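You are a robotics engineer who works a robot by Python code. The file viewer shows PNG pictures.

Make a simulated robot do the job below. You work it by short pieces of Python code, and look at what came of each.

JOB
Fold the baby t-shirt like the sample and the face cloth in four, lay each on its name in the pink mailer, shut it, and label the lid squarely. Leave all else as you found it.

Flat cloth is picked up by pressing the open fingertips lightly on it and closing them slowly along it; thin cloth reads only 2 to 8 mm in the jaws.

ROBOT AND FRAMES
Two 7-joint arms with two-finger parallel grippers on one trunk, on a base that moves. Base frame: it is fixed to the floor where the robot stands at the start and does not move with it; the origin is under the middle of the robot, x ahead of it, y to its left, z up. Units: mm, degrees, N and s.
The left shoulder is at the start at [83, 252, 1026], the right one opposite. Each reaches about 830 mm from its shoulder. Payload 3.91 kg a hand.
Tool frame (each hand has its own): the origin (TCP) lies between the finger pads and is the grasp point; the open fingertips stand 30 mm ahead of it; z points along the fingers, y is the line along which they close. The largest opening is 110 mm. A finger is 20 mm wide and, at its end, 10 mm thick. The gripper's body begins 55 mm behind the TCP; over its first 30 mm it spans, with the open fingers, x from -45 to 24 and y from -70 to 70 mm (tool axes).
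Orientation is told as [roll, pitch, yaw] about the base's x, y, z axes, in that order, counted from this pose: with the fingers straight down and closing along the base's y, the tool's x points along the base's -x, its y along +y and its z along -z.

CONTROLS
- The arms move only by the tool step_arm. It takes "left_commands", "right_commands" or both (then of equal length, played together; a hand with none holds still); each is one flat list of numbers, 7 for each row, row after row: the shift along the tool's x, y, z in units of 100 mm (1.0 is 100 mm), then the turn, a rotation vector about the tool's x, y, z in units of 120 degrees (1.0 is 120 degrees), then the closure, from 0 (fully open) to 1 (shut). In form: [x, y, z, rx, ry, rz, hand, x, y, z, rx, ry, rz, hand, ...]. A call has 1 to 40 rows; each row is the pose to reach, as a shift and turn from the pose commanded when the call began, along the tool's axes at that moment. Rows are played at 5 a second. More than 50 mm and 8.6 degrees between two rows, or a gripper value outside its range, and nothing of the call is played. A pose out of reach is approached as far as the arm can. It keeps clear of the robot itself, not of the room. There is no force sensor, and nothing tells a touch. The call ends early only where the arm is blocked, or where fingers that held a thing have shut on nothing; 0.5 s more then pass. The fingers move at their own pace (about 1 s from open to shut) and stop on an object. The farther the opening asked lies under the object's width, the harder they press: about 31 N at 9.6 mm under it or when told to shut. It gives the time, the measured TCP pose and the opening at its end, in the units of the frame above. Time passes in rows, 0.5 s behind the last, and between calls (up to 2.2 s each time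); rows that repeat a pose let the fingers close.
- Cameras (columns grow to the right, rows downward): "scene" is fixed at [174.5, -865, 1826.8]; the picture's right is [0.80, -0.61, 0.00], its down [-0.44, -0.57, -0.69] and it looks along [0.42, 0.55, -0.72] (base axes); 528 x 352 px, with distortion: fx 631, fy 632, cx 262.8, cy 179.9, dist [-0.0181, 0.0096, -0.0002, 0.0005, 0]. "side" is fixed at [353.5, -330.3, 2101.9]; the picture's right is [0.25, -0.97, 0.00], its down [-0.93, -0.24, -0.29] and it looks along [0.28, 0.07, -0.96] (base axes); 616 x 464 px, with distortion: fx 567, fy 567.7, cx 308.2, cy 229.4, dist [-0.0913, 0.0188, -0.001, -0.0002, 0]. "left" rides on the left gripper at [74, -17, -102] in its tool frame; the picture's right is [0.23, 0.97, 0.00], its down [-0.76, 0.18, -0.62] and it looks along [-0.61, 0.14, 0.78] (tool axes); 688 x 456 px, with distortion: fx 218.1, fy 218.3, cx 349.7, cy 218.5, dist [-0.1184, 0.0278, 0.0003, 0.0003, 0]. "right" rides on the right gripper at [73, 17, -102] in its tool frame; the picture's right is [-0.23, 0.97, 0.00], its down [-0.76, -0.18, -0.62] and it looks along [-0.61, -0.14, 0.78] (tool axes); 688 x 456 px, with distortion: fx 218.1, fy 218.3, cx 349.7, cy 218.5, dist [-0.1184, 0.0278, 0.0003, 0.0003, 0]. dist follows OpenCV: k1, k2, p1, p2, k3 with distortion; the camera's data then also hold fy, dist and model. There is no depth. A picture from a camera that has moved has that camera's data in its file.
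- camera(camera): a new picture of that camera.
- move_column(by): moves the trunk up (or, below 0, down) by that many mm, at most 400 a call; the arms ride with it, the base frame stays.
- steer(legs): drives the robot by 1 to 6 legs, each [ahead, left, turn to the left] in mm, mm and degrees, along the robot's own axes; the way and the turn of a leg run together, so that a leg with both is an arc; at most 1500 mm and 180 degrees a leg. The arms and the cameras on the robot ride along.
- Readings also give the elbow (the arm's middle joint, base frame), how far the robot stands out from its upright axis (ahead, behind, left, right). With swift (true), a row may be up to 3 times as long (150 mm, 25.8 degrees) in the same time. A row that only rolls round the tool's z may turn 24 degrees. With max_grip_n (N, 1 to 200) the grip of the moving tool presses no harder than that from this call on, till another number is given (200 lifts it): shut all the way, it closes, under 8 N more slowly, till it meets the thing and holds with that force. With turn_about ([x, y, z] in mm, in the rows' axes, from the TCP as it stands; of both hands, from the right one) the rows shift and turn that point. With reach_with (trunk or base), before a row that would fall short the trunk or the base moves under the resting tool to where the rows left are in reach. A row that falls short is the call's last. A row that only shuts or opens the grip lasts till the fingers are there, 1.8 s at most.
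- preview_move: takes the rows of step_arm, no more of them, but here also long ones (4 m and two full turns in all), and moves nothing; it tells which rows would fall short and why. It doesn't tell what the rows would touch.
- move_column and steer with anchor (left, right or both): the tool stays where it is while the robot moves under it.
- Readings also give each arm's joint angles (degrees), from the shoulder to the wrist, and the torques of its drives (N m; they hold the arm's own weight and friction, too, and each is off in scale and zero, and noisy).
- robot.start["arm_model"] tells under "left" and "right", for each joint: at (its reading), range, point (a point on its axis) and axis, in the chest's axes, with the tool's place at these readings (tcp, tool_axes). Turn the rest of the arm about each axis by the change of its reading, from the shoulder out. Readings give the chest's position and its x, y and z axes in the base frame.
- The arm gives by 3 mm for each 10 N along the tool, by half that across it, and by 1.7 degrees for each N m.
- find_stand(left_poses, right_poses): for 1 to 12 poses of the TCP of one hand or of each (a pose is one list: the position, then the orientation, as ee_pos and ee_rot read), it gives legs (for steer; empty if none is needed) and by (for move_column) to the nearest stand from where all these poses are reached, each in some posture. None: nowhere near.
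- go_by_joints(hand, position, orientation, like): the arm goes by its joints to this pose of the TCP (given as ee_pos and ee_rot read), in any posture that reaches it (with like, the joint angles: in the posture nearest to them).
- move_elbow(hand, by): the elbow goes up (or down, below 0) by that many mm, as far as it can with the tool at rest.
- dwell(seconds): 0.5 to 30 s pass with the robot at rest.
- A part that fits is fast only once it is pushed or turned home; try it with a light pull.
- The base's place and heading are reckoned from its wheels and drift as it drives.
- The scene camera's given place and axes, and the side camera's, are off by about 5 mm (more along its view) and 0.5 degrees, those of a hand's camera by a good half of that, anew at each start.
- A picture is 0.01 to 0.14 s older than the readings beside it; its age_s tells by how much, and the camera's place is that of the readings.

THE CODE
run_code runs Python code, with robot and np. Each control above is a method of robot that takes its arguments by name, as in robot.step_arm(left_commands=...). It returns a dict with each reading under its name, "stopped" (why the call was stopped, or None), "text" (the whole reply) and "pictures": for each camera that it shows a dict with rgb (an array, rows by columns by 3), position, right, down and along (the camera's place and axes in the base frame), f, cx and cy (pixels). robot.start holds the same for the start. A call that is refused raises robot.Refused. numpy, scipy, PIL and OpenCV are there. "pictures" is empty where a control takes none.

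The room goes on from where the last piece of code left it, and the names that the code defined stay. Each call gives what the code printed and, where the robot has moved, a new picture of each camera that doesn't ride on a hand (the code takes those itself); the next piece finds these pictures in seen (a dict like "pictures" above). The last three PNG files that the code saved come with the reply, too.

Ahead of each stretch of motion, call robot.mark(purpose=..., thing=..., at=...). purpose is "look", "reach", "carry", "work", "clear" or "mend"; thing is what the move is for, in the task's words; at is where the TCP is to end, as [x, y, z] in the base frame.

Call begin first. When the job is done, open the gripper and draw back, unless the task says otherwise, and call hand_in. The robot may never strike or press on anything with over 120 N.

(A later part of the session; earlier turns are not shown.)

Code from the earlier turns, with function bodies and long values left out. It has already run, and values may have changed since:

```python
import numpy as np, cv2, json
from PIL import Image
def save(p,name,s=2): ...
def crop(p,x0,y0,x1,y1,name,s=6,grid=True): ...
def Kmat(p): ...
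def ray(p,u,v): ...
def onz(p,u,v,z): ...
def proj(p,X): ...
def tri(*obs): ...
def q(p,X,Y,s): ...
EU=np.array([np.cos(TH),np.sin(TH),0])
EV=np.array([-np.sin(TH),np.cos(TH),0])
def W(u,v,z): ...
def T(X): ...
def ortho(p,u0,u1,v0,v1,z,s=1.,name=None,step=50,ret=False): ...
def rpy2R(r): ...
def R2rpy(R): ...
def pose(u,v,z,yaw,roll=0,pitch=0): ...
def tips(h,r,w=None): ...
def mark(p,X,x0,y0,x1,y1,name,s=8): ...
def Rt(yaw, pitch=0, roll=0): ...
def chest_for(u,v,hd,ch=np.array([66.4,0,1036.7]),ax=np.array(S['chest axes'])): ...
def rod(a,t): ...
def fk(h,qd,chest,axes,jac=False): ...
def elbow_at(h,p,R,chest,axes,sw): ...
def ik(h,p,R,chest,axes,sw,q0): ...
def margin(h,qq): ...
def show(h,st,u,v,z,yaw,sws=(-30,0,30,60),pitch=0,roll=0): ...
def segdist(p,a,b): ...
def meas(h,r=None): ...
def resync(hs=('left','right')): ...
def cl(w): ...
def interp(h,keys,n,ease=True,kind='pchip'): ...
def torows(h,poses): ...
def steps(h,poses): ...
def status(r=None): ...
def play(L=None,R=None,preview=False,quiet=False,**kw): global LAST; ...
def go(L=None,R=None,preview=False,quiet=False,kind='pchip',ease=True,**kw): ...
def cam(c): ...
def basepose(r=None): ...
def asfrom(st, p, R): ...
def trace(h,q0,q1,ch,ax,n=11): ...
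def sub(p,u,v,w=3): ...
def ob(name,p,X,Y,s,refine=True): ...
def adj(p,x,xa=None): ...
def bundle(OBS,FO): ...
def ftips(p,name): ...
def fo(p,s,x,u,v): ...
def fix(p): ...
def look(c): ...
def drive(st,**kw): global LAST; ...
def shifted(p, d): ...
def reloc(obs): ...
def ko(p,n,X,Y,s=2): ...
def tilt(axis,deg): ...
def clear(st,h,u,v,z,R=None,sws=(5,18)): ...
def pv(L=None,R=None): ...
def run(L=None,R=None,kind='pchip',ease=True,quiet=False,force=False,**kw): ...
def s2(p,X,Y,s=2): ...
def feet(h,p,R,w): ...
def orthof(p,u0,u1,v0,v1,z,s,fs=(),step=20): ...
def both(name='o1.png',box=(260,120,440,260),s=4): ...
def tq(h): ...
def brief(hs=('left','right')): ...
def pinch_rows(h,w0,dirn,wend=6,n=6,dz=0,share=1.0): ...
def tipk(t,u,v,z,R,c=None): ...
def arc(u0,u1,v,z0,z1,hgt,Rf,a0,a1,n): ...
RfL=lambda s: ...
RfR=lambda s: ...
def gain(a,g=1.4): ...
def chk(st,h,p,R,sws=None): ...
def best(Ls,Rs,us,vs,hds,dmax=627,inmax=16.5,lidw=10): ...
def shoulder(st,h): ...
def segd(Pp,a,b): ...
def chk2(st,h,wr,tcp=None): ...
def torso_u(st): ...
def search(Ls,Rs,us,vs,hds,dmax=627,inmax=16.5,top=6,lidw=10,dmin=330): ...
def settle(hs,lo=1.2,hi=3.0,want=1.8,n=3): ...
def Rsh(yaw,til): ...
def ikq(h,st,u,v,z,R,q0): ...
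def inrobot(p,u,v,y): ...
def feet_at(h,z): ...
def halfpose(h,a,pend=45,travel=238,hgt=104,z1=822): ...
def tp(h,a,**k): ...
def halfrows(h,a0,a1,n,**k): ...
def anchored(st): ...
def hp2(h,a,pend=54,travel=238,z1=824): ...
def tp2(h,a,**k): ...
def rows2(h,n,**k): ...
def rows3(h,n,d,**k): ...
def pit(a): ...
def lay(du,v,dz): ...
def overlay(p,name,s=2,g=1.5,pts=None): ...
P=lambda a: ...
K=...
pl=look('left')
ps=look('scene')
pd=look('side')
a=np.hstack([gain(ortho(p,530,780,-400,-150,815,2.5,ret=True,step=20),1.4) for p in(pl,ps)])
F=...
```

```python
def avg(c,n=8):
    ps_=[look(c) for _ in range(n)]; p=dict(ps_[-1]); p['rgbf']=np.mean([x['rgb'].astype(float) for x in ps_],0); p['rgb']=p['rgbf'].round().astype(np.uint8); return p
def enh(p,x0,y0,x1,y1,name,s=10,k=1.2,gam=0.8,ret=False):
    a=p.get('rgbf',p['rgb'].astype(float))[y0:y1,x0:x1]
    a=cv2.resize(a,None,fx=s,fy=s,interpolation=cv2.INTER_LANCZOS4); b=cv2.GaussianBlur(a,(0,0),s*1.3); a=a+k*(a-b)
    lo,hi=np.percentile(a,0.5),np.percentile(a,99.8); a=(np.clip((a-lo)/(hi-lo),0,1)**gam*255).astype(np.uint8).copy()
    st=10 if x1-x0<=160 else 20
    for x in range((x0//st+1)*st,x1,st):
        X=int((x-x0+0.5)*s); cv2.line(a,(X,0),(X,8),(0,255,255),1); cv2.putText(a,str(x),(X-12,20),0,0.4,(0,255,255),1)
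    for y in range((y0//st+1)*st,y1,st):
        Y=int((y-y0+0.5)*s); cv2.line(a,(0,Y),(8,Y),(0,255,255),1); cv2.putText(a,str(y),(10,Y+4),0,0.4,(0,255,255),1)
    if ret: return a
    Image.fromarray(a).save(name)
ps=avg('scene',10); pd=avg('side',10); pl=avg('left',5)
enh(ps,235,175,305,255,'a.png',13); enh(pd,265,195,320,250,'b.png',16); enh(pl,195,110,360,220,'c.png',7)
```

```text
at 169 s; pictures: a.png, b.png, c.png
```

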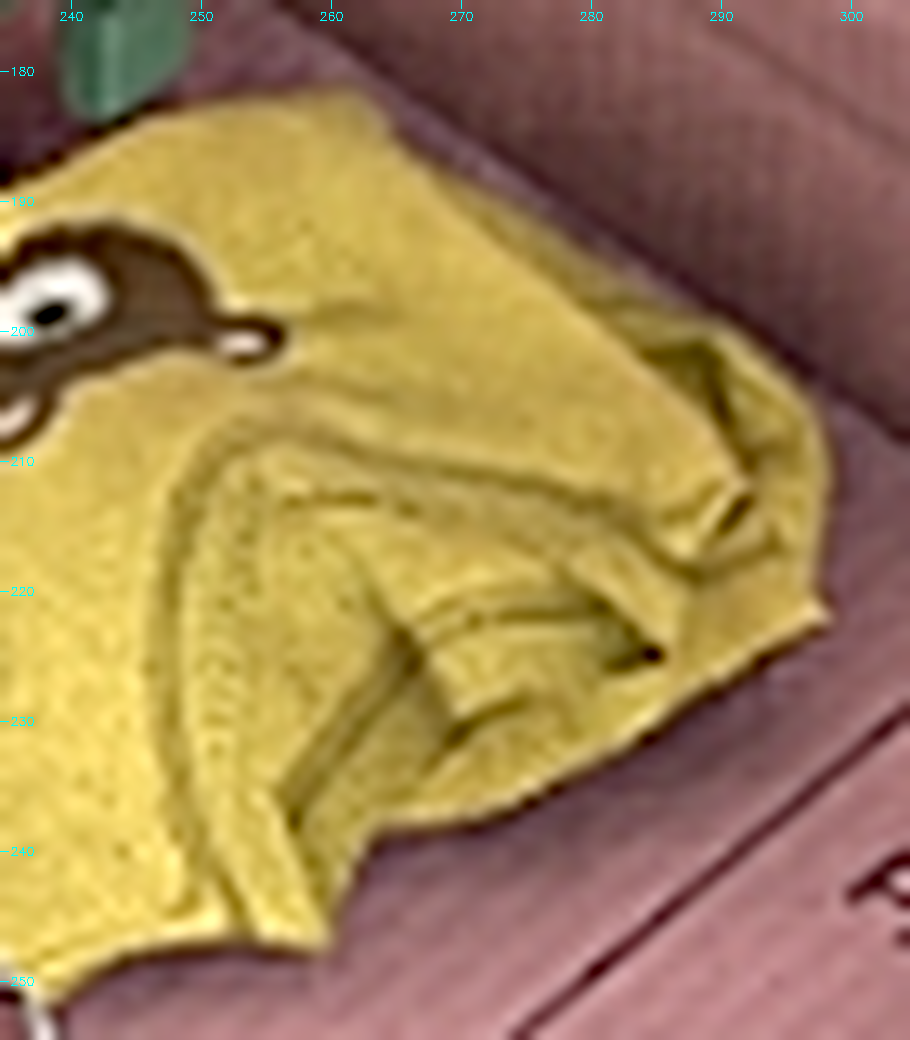

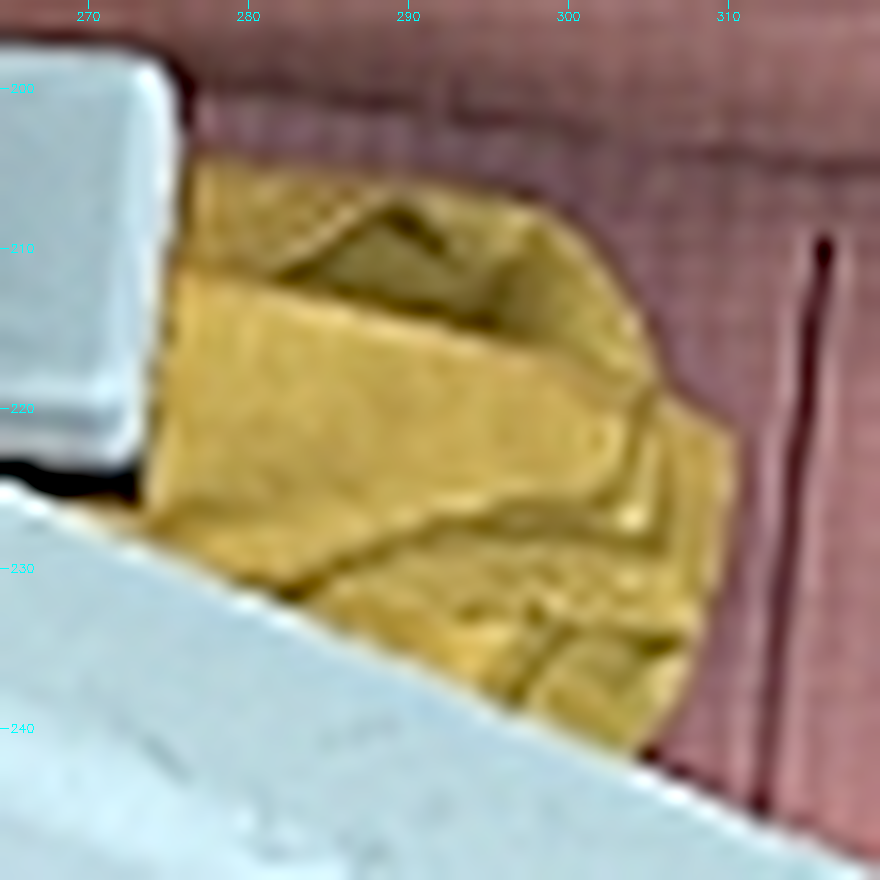

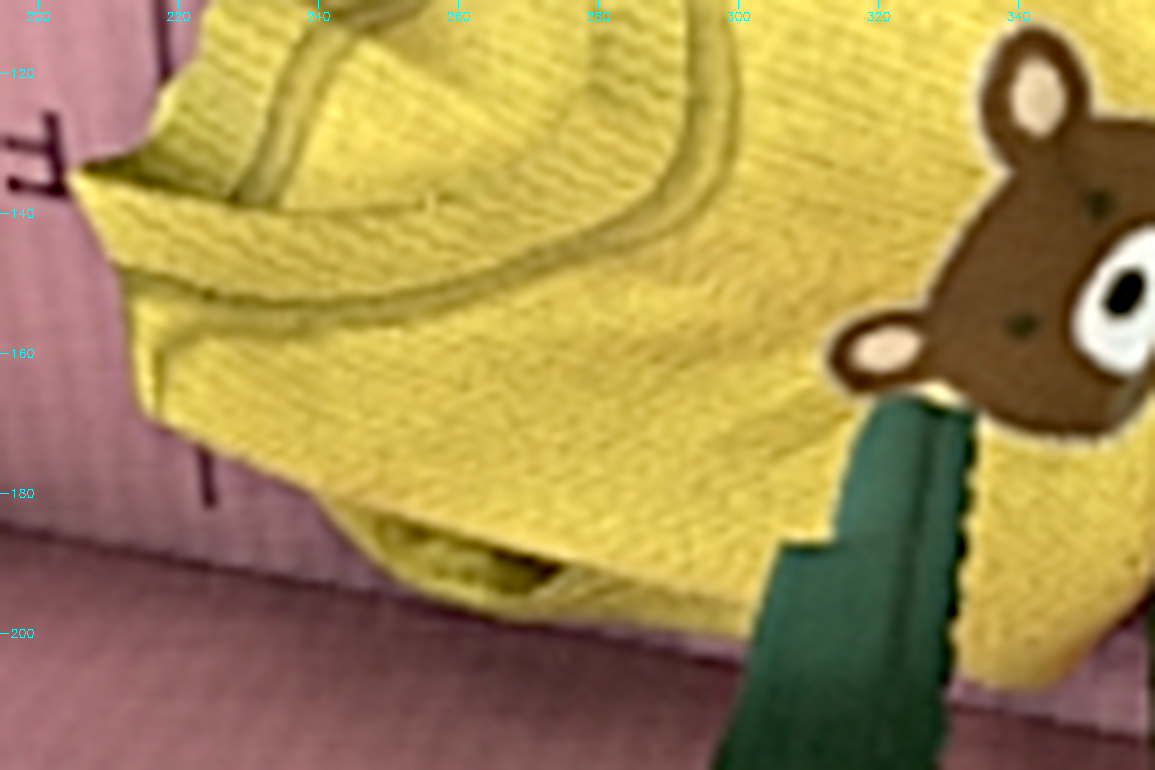

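```python
robot.mark(purpose='work',thing='smooth the folded t-shirt flat',at=[float(x) for x in W(721,-303,840)])
PF=lambda a: tilt(EV,-a)@Rt(0)
K=[tipk(5,684,-303,878,PF(22),cl(50)),tipk(7,690,-303,854,PF(25)),tipk(9,707,-303,846,PF(25)),tipk(11,723,-303,833,PF(25)),tipk(14,733,-303,813,PF(25))]
run(L=K)
pl=look('left'); ps=avg('scene',4)
Image.fromarray(cv2.resize(gain(pl['rgb'],1.5),None,fx=2,fy=2,interpolation=cv2.INTER_CUBIC)).save('a.png'); enh(ps,195,150,325,270,'b.png',8,k=0.6)
```

```text
left T [ 720.7 -303.6  841.1] dev [ 0.4 -0.6  0.9] rotdev [0.1 0.2 0.1] w 49.7 elb [ 561.   -9. 1059.] q [113.7, 17.4, -96.7, 97.0, -121.9, 79.1, -95.3] tq [14.68, -0.01, 6.49, 0.56, -0.21, 0.1, 0.03]
right T [ 608.2 -620.9 1040.1] dev [ 0.  -0.7 -0.3] rotdev [0. 0. 0.] w 7.8 elb [ 423. -856. 1154.] q [136.2, 59.5, -85.9, 114.8, 105.4, -102.8, -33.1] tq [19.18, -2.07, 6.39, -1.11, 0.06, -0.07, 0.13]
t 171.8 base [214.5, -303.1, 8.6] out [580.0, 300.0, 390.0, 590.0] chest [267.2, -295.3, 1107.7] stopped None
at 172 s; pictures: scene, side, a.png, b.png
```

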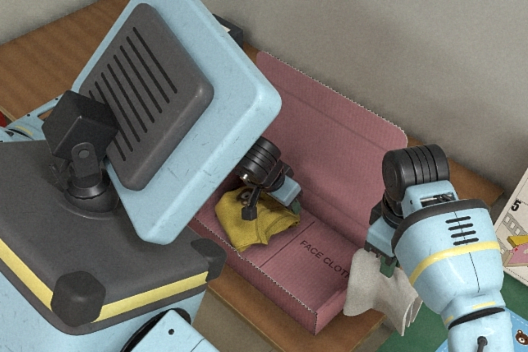

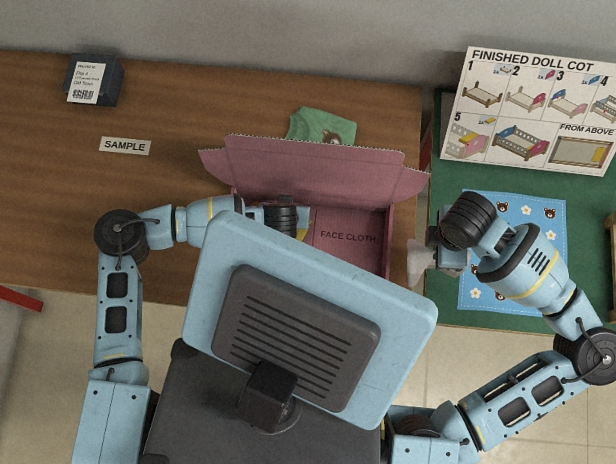

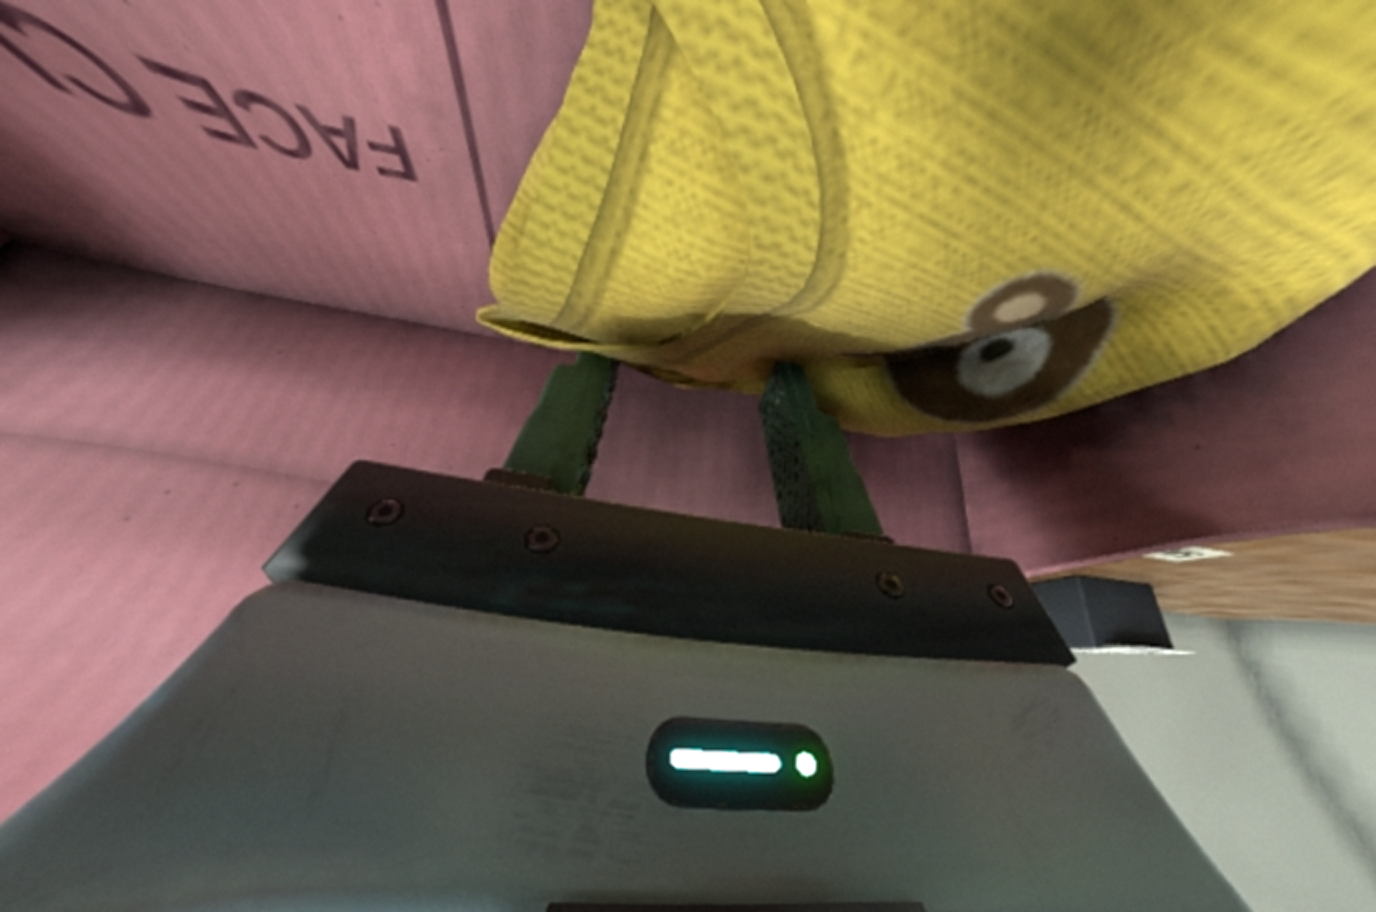

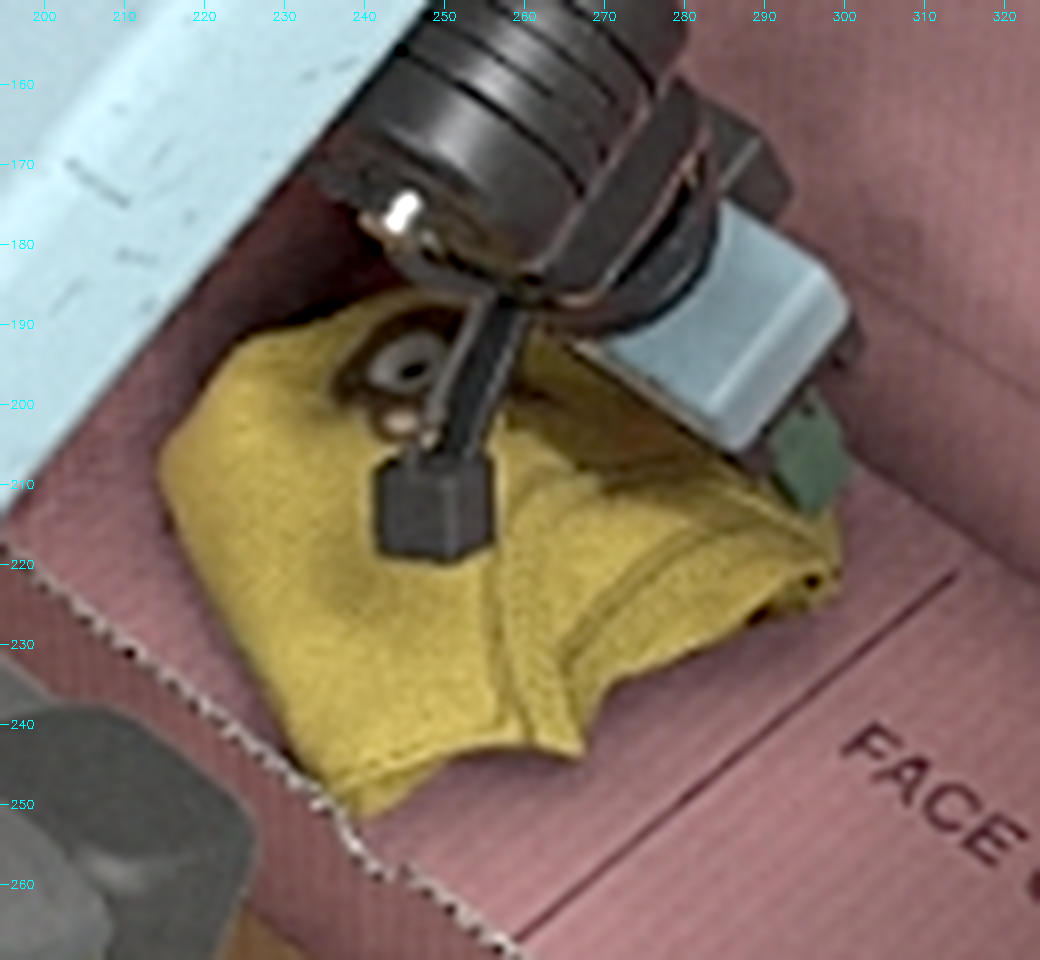

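```python
K=[tipk(2,733,-303,807.5,PF(25)),tipk(3,733,-303,807.5,PF(25))]
run(L=K,quiet=True); brief(('left',))
K=[tipk(3,731,-303,850,PF(25)),tipk(8,665,-262,895,PF(6),cl(50))]
run(L=K)
pl=look('left'); ps=avg('scene',4); pd=avg('side',4)
Image.fromarray(cv2.resize(gain(pl['rgb'],1.5),None,fx=2,fy=2,interpolation=cv2.INTER_CUBIC)).save('a.png'); enh(ps,195,150,325,270,'b.png',8,k=0.6)
a=np.hstack([gain(ortho(p,530,780,-400,-150,815,2.5,ret=True,step=20),1.4) for p in(pl,ps)]); Image.fromarray(a).save('c.png')
```

```text
l cmd 834.7 dev [ 0.2 -0.7  4.6] tq [12.2 -0.1  4.4  0.5  0.4 -0. ] w 49.7
left T [ 662.  -262.   925.7] dev [0.1 0.  0.9] rotdev [-0.2  0.2  0.1] w 49.7 elb [ 551.   33. 1098.] q [119.7, 24.9, -86.8, 103.3, -95.2, 91.7, -101.8] tq [15.13, 0.06, 7.58, -0.02, 0.05, 0.08, -0.02]
right T [ 608.4 -621.  1040. ] dev [ 0.2 -0.8 -0.4] rotdev [0. 0. 0.] w 7.8 elb [ 423. -856. 1154.] q [136.2, 59.6, -85.9, 114.8, 105.4, -102.8, -33.1] tq [19.63, -2.22, 6.94, -0.99, 0.01, -0.06, 0.11]
t 175.5 base [214.6, -303.1, 8.6] out [540.0, 300.0, 430.0, 590.0] chest [267.7, -294.9, 1107.8] stopped None
at 176 s; pictures: scene, side, a.png, b.png, c.png
```

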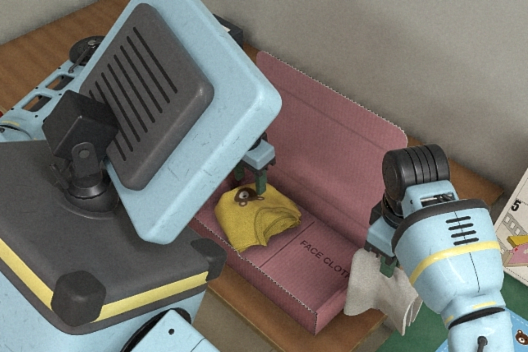

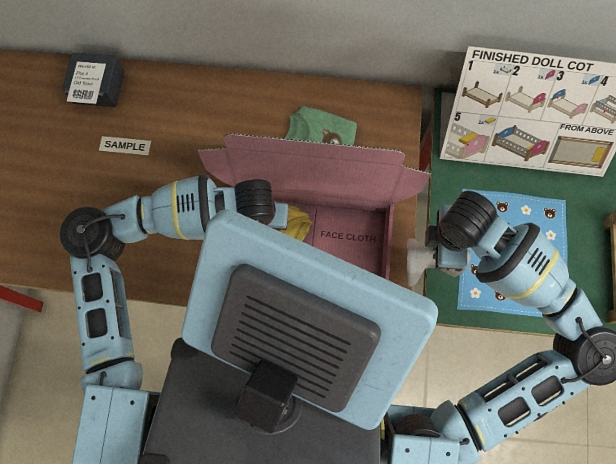

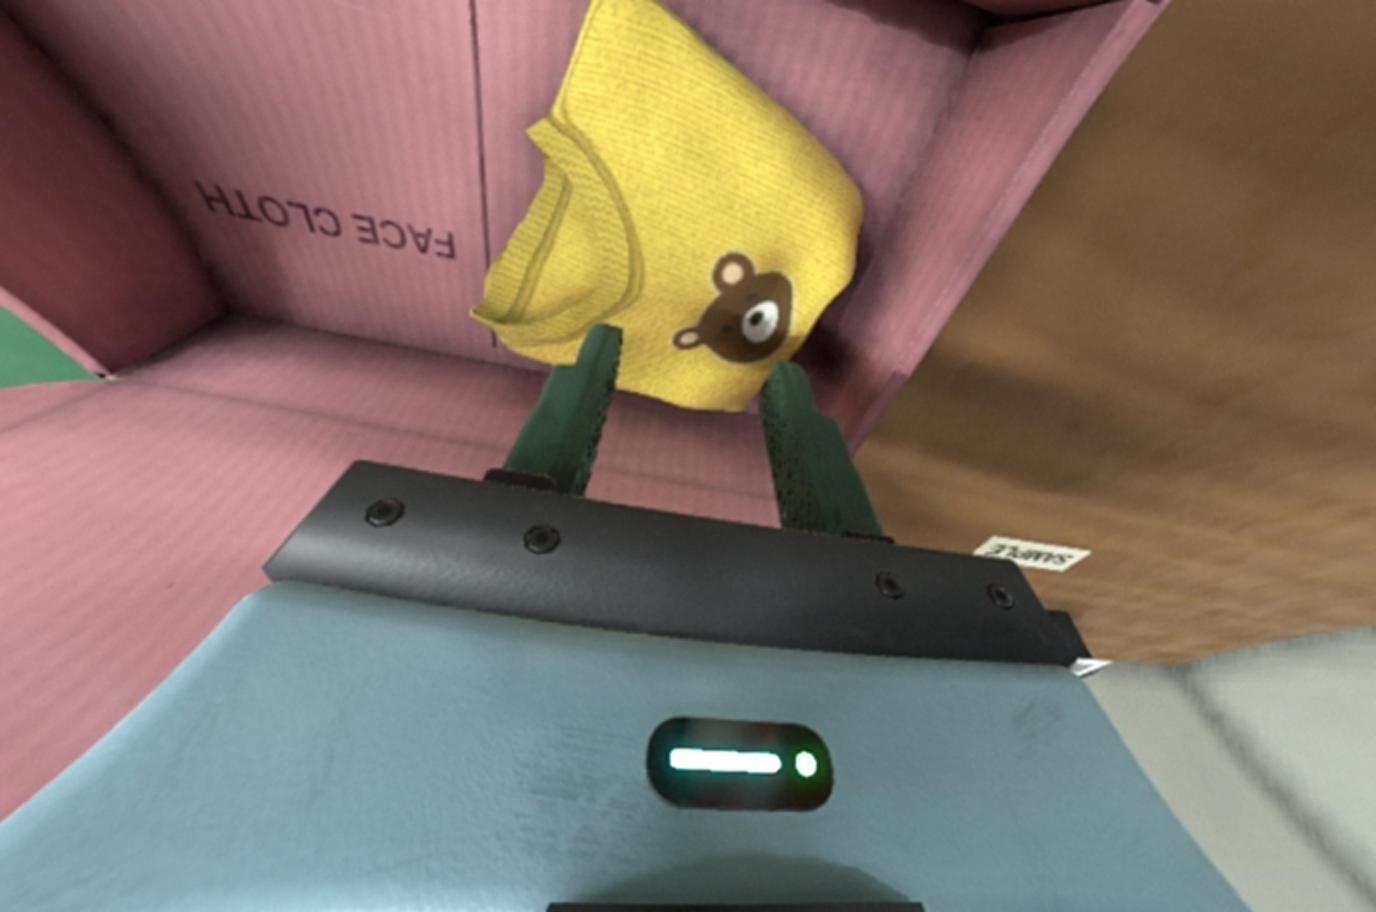

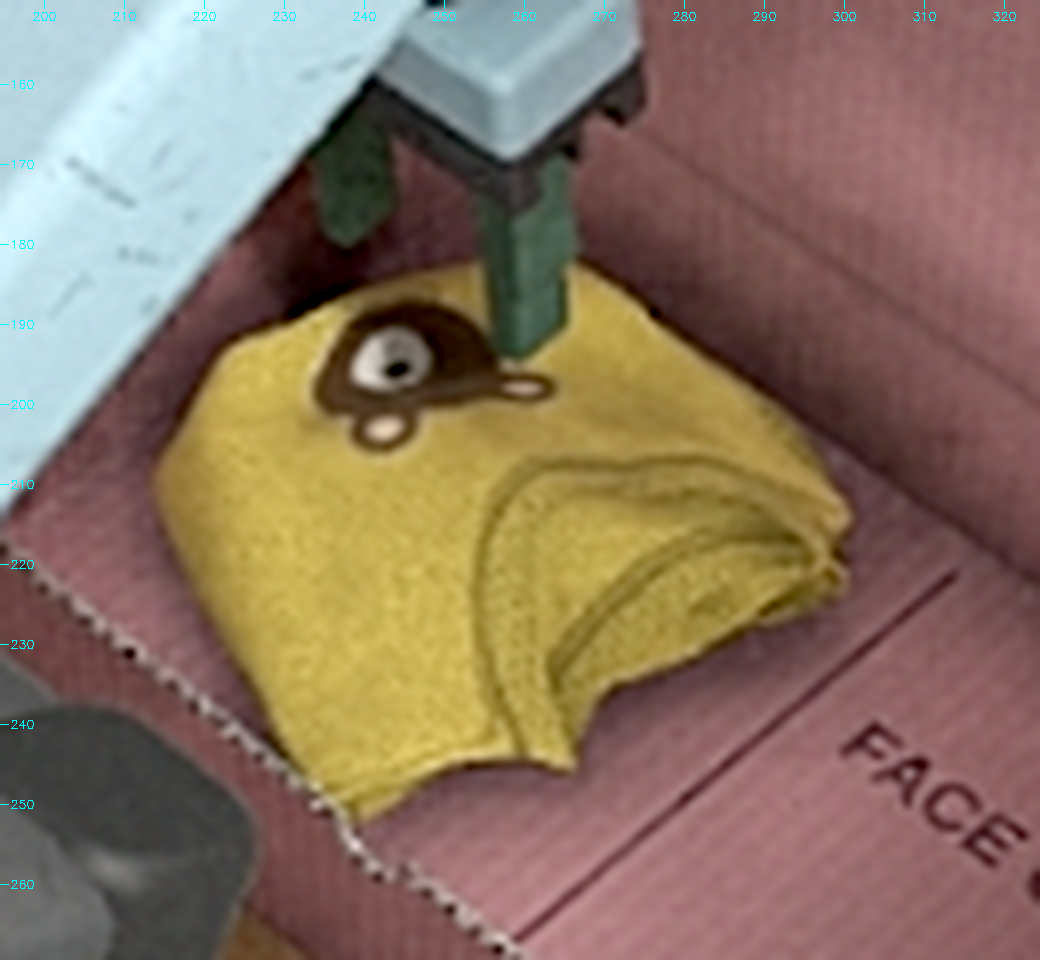

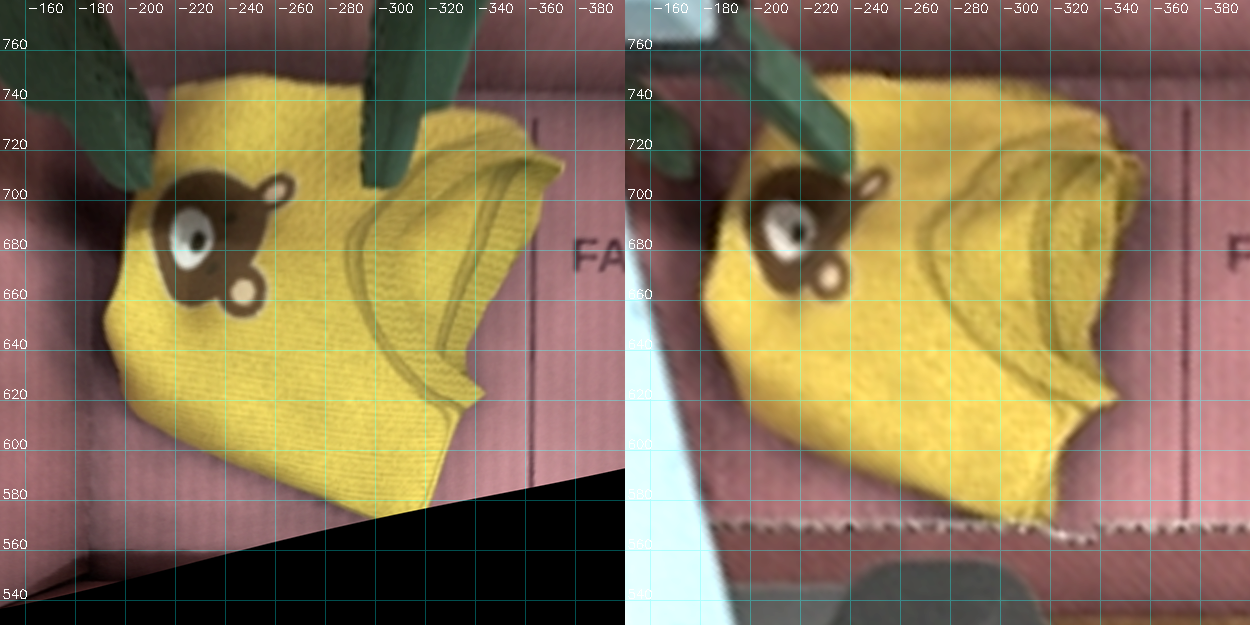

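```python
def S(X,Y,x0=195,y0=150,s=8): return (x0+(X+.5)/s-.5,y0+(Y+.5)/s-.5)
F={'colFar':[q(pl,473,314,2),(ps,*S(832,560))],'colNear':[q(pl,529,131,2),(ps,*S(574,768))],'seamNear':[q(pl,557,115,2),(ps,*S(522,757))],
'earN':[q(pl,733,272,2),(ps,*S(384,429))],'earF':[q(pl,688,338,2),(ps,*S(523,388))],'nose':[q(pl,757,319,2),(ps,*S(396,367))],'foldFar':[q(pl,745,408,2),(ps,*S(545,262))],'neckV':[q(pl,640,270,2),(ps,*S(515,470))],'foldN':[q(pl,853,280,2),(ps,*S(228,350))],'foldNN':[q(pl,861,195,2),(ps,*S(155,480))],'shFar':[q(pl,510,349,2),(ps,*S(850,520))],'backneck':[q(pl,566,178,2),(ps,*S(553,680))]}
for n,o in F.items():
    X,e=tri(*o); print(n,T(X),e)
print(T(onz(ps,*S(365,818),804)))
enh(pl,225,0,445,220,'a.png',5,k=0.8)
```

```text
colFar [ 699.7 -362.1  839.9] [1.7, 1.7]
colNear [ 624.2 -344.4  809.6] [0.4, 0.4]
seamNear [ 616.4 -333.   810.8] [0.9, 0.9]
earN [ 650.6 -251.1  844.7] [0.0, 0.0]
earF [ 691.1 -261.7  836. ] [0.6, 0.6]
nose [ 671.8 -233.9  838.6] [0.2, 0.2]
foldFar [ 750.4 -213.9  805.1] [0.3, 0.3]
neckV [ 658.7 -288.1  849.3] [2.2, 2.2]
foldN [ 640.7 -203.3  846.2] [0.3, 0.3]
foldNN [ 614.8 -202.   814.4] [1.2, 1.2]
shFar [ 722.7 -349.8  828.1] [0.3, 0.3]
backneck [ 636.8 -325.7  818.2] [0.2, 0.2]
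[ 579.5 -314.6  804. ]
at 176 s; pictures: a.png
```

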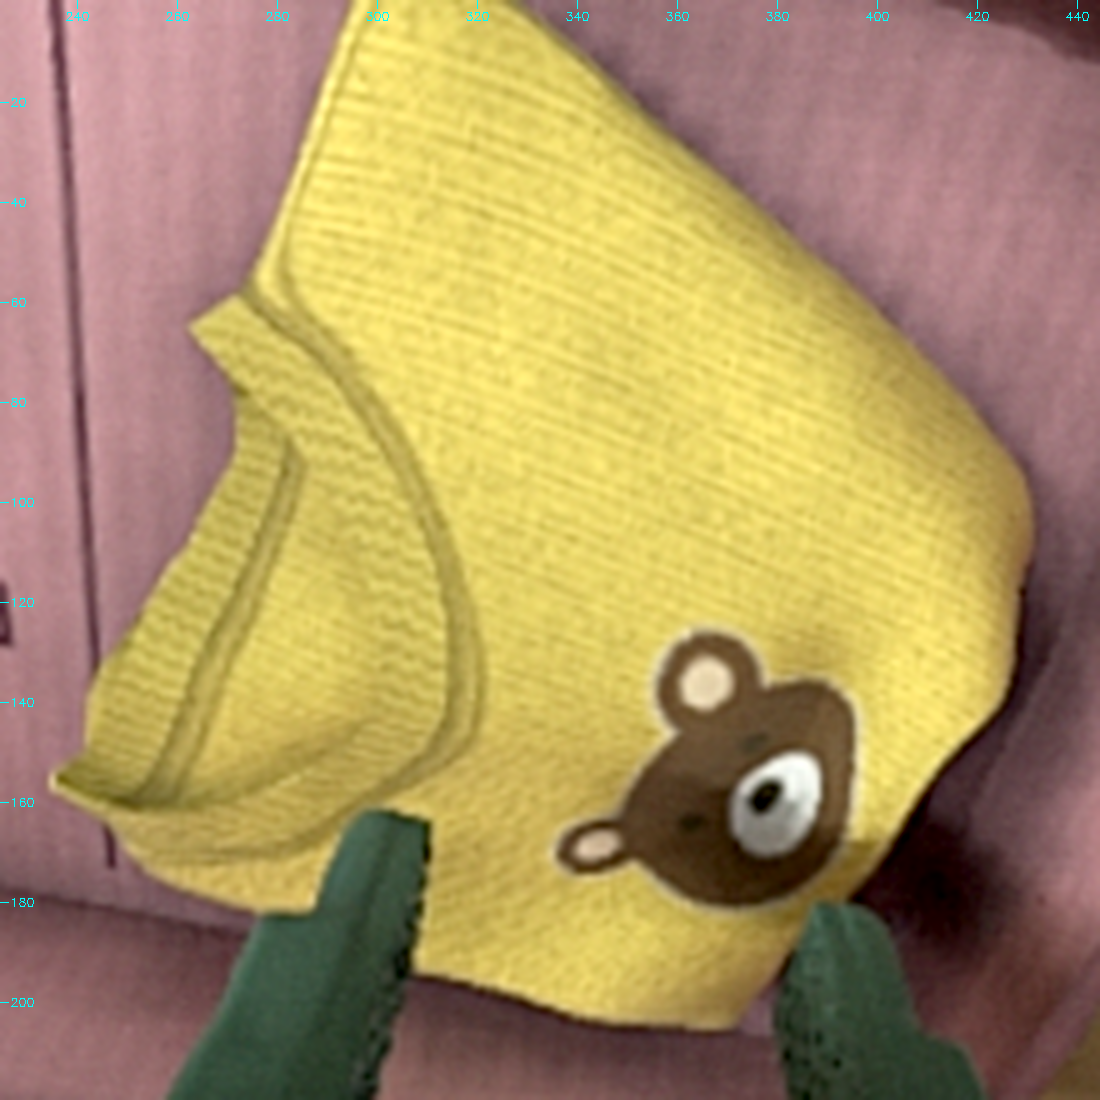

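```python
robot.mark(purpose='work',thing='smooth the folded t-shirt flat',at=[float(x) for x in W(600,-226,840)])
K=[tipk(3,650,-230,866,PF(2),cl(24)),tipk(5,643,-228,838,PF(0)),tipk(7,623,-227,831,PF(0)),tipk(9,607,-226,821,PF(0)),tipk(12,601,-226,808,PF(0)),tipk(13,601,-226,808,PF(0))]
run(L=K,quiet=True); brief(('left',))
pl0=look('left'); ps0=avg('scene',3)
K=[tipk(3,602,-226,850,PF(0)),tipk(7,650,-255,890,PF(0),cl(50))]
run(L=K)
pl=look('left'); ps=avg('scene',4); pd=avg('side',4)
Image.fromarray(cv2.resize(gain(pl['rgb'],1.5),None,fx=2,fy=2,interpolation=cv2.INTER_CUBIC)).save('a.png')
Image.fromarray(np.hstack([enh(p,195,150,325,270,'',s,k=0.6,ret=True) for p,s in((ps,8),(ps0,8))])).save('b.png')
a=np.hstack([gain(ortho(p,530,780,-400,-150,815,2.5,ret=True,step=20),1.4) for p in(pl,ps)]); Image.fromarray(a).save('c.png')
```

```text
l cmd 838.0 dev [ 0.4 -0.3  0.8] tq [13.4  0.3  6.5  1.3  0.2  0.2] w 24.0
left T [ 650.5 -255.4  920.2] dev [ 0.5 -0.4  0.2] rotdev [-0.2  0.1  0.1] w 49.7 elb [ 550.   36. 1096.] q [119.0, 25.6, -87.0, 102.1, -90.1, 92.6, -103.4] tq [15.25, 0.91, 7.43, 0.52, 0.0, 0.08, 0.05]
right T [ 608.3 -621.  1039.9] dev [ 0.1 -0.8 -0.5] rotdev [0. 0. 0.] w 7.8 elb [ 424. -856. 1155.] q [136.0, 59.6, -86.0, 114.8, 105.3, -102.6, -33.1] tq [19.15, -1.37, 6.35, -1.04, -0.01, -0.02, 0.13]
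t 183.7 base [214.5, -303.1, 8.6] out [530.0, 300.0, 430.0, 590.0] chest [267.4, -295.1, 1108.8] stopped None
at 184 s; pictures: scene, side, a.png, c.png
```

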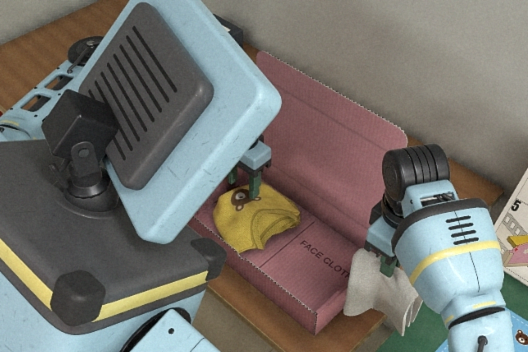

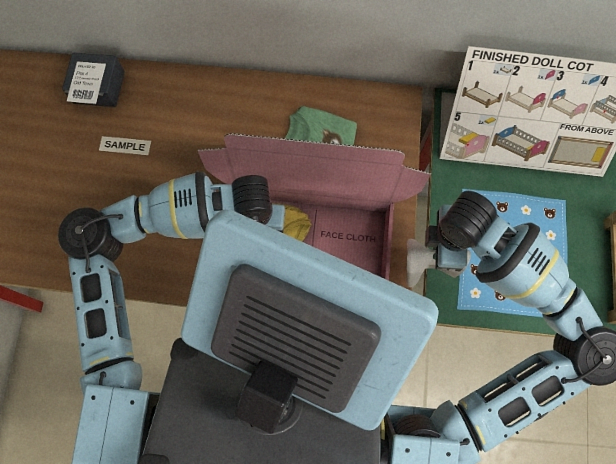

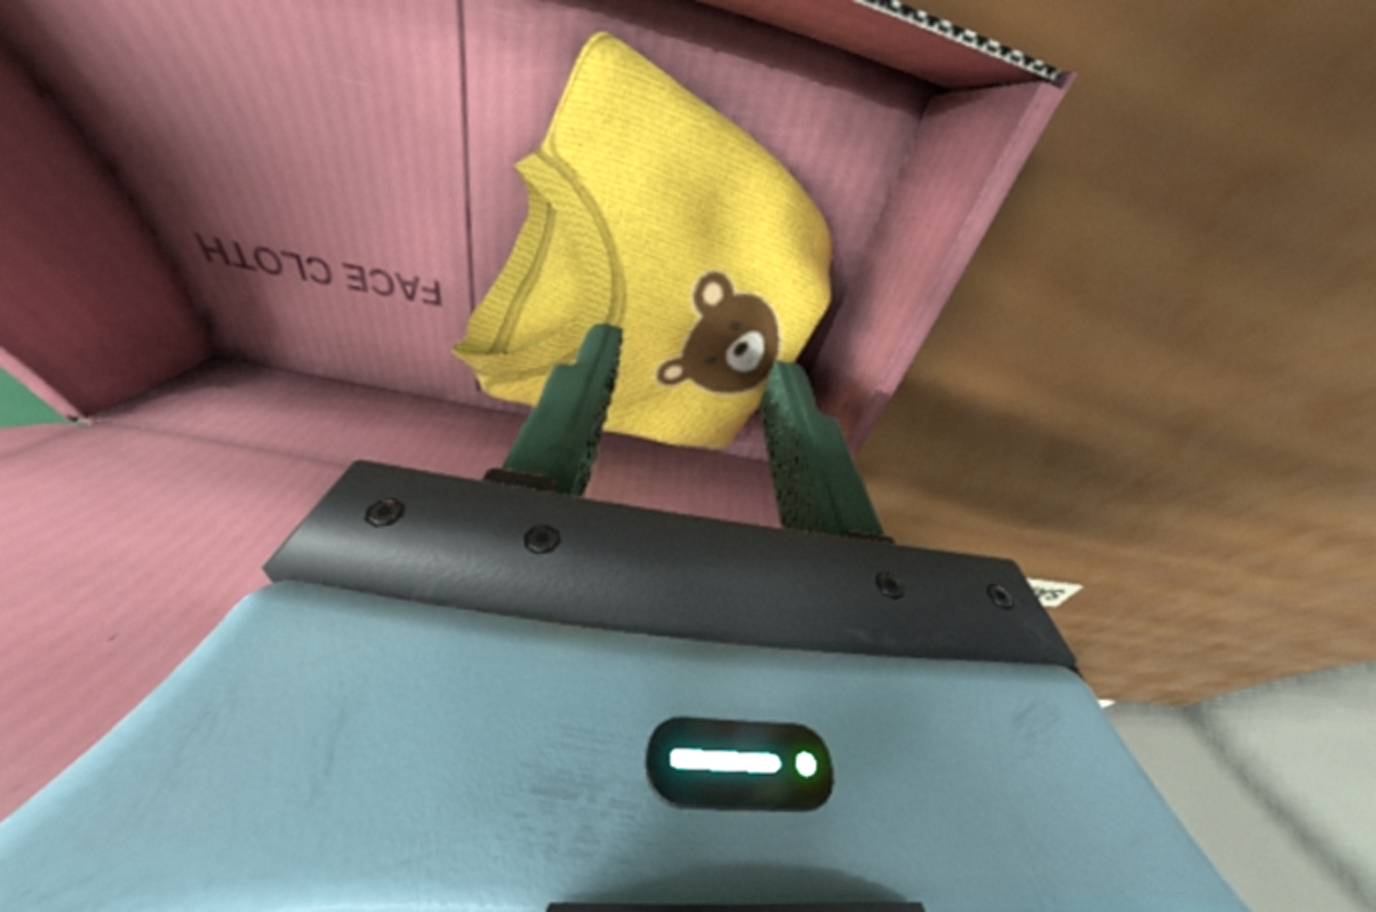

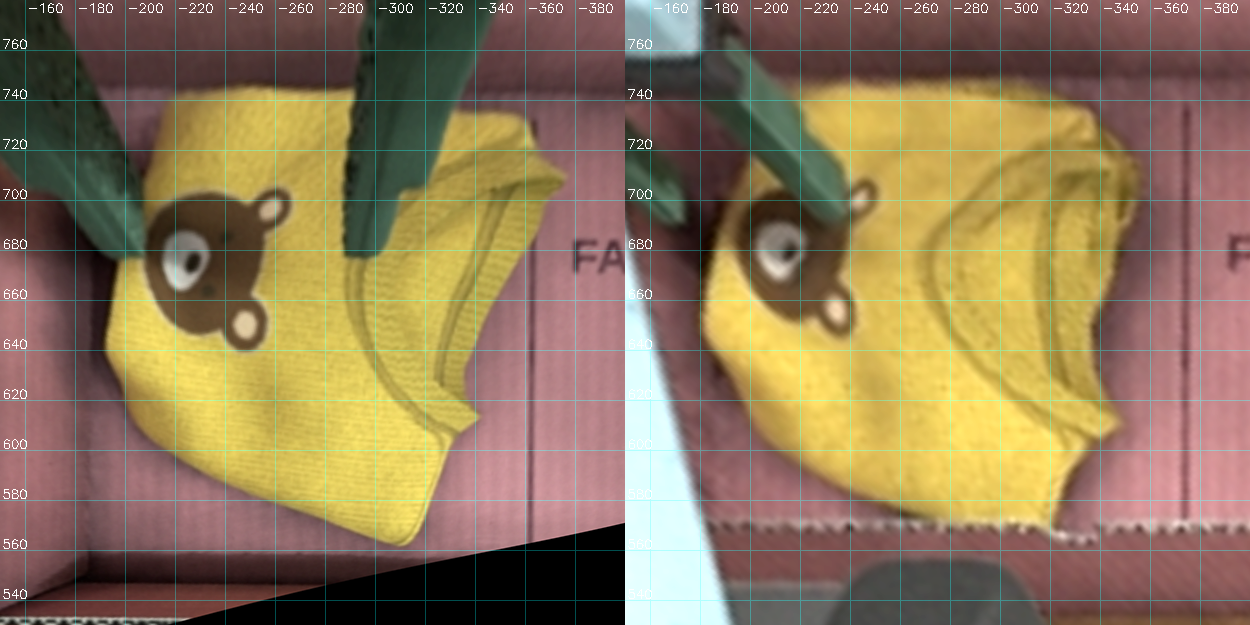

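```python
Image.fromarray(np.hstack([enh(p,200,165,310,260,'',6,k=0.6,ret=True) for p in(ps0,ps)])).save('b.png')
Image.fromarray(cv2.resize(gain(pl0['rgb'],1.5),None,fx=2,fy=2,interpolation=cv2.INTER_CUBIC)).save('a.png')
enh(ps,200,165,310,260,'c.png',10,k=0.6)
```

```text
at 184 s; pictures: b.png, a.png, c.png
```

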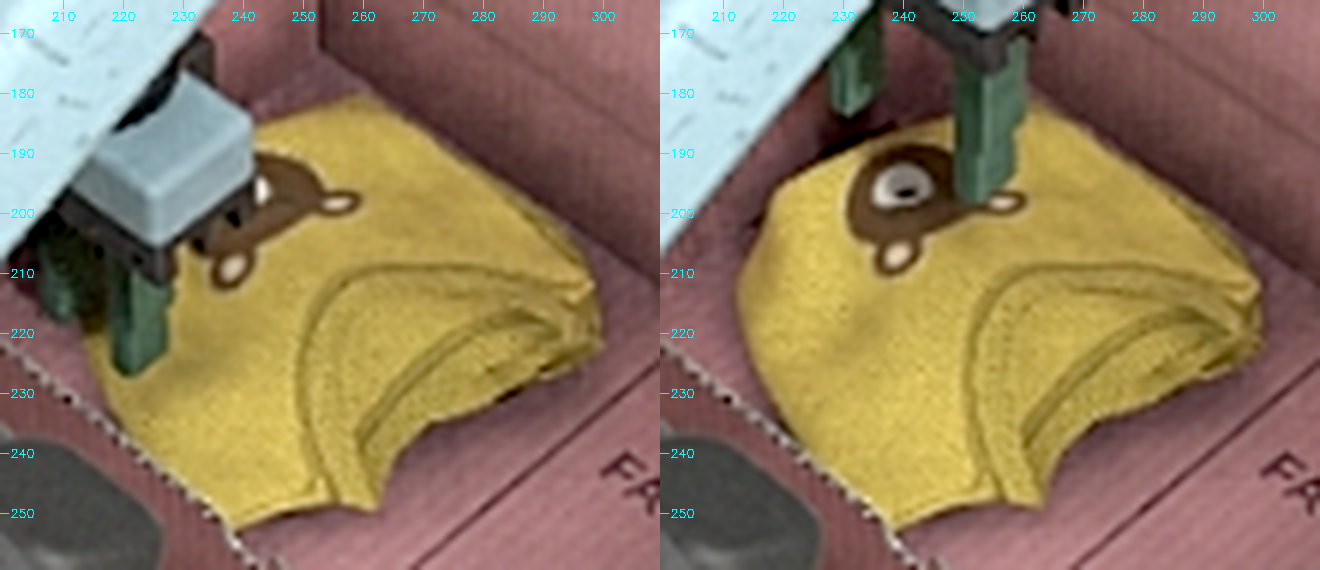

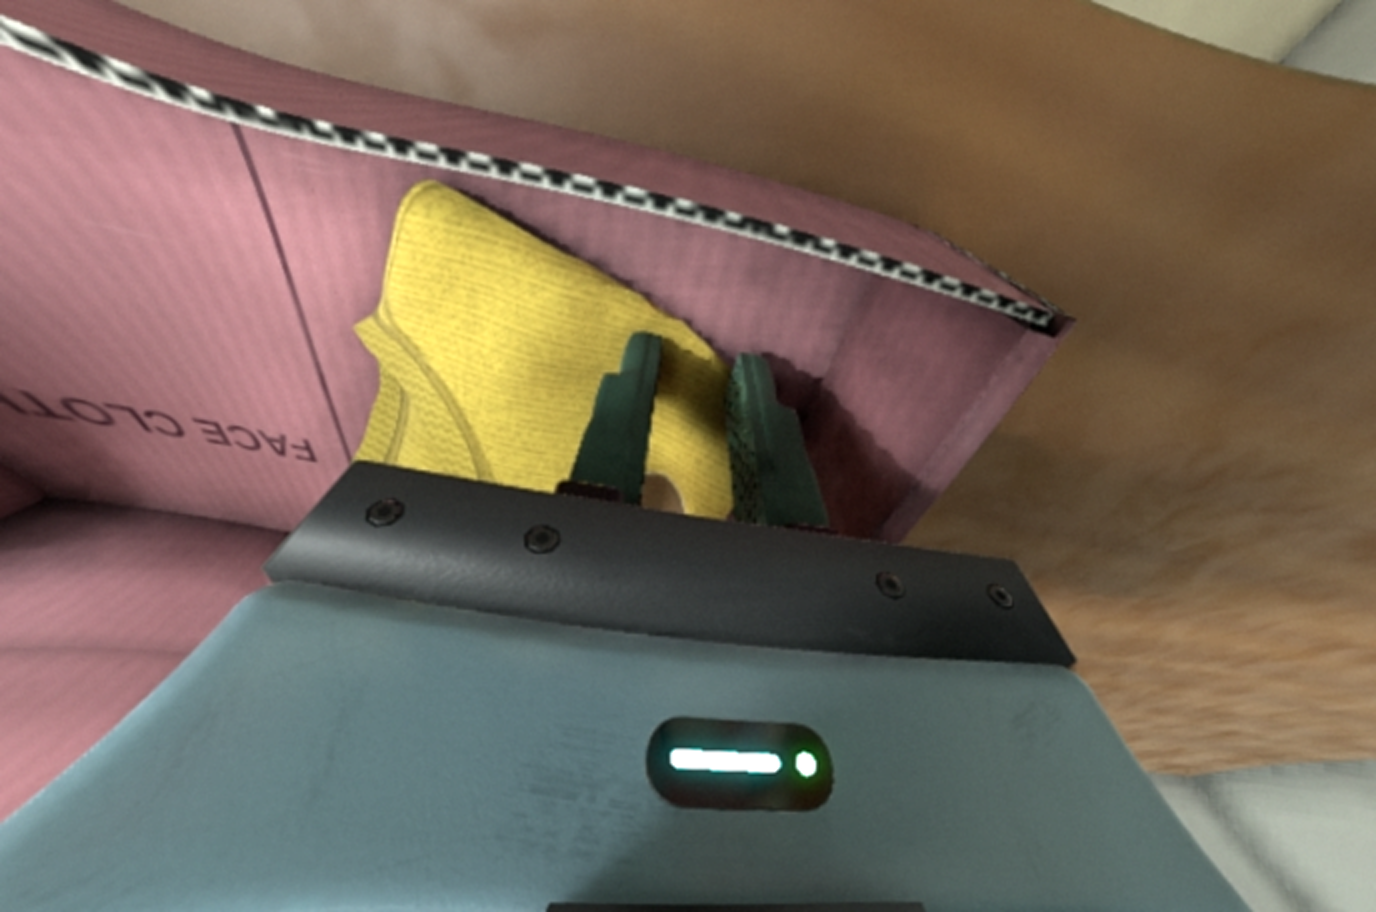

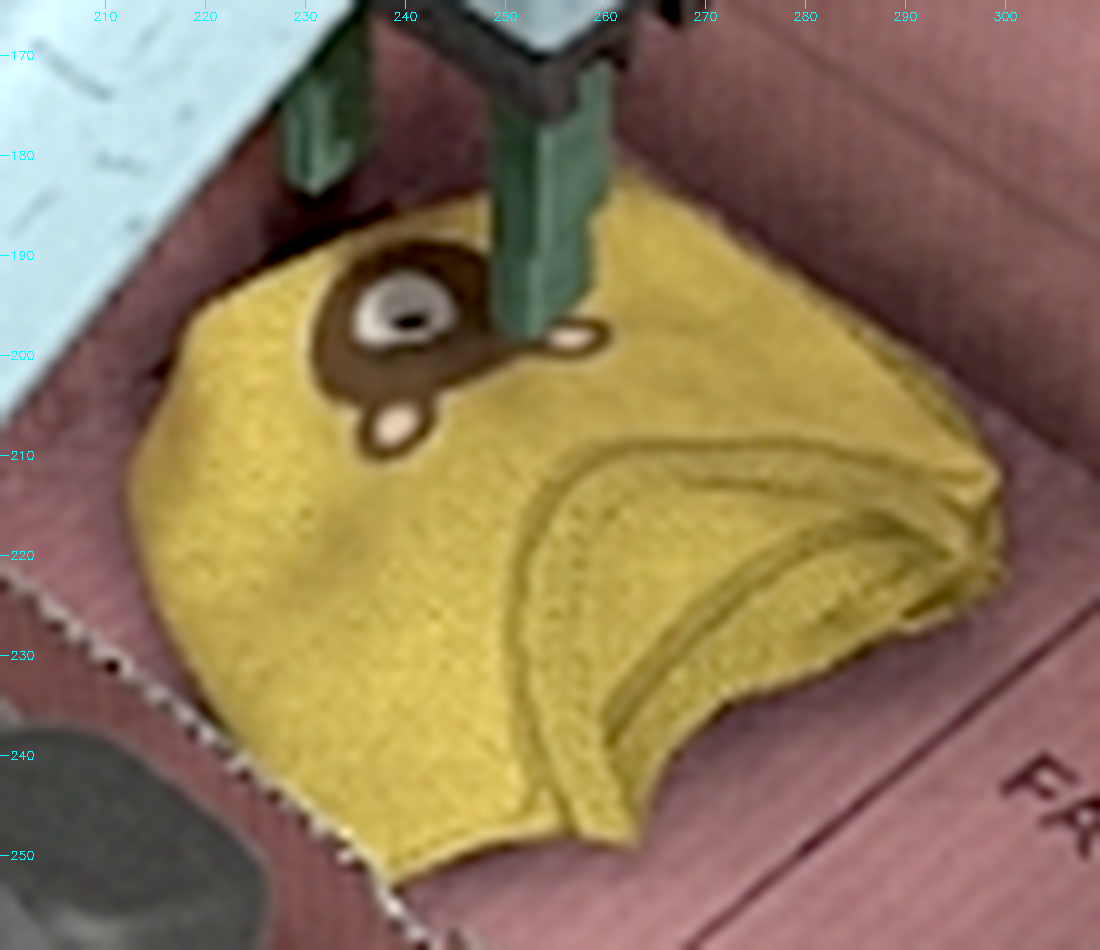

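```python
robot.mark(purpose='work',thing='pat the t-shirt fold flat',at=[float(x) for x in W(645,-245,837)])
K=[tipk(3,636,-244,853,PF(0),cl(50)),tipk(7,644,-244,807,PF(0)),tipk(8,644,-244,807,PF(0))]
run(L=K,quiet=True); brief(('left',))
ps0=avg('scene',2); pl0=look('left')
K=[tipk(3,648,-244,846,PF(0)),tipk(5,674,-246,848,PF(3)),tipk(9,677,-246,807,PF(4)),tipk(10,677,-246,807,PF(4))]
run(L=K,quiet=True); brief(('left',))
ps1=avg('scene',2); pl1=look('left')
Image.fromarray(np.hstack([enh(p,200,165,310,260,'',6,k=0.6,ret=True) for p in(ps0,ps1)])).save('b.png')
Image.fromarray(np.hstack([gain(p['rgb'],1.5) for p in(pl0,pl1)])).save('a.png')
```

```text
l cmd 837.0 dev [-0.3 -0.8  4.1] tq [12.1  0.4  4.8  0.3 -0.2 -0. ] w 49.7
l cmd 836.9 dev [ 0.5 -1.   4.7] tq [11.2  0.4  4.6  0.4  0.1  0.2] w 49.7
at 191 s; pictures: scene, side, b.png, a.png
```

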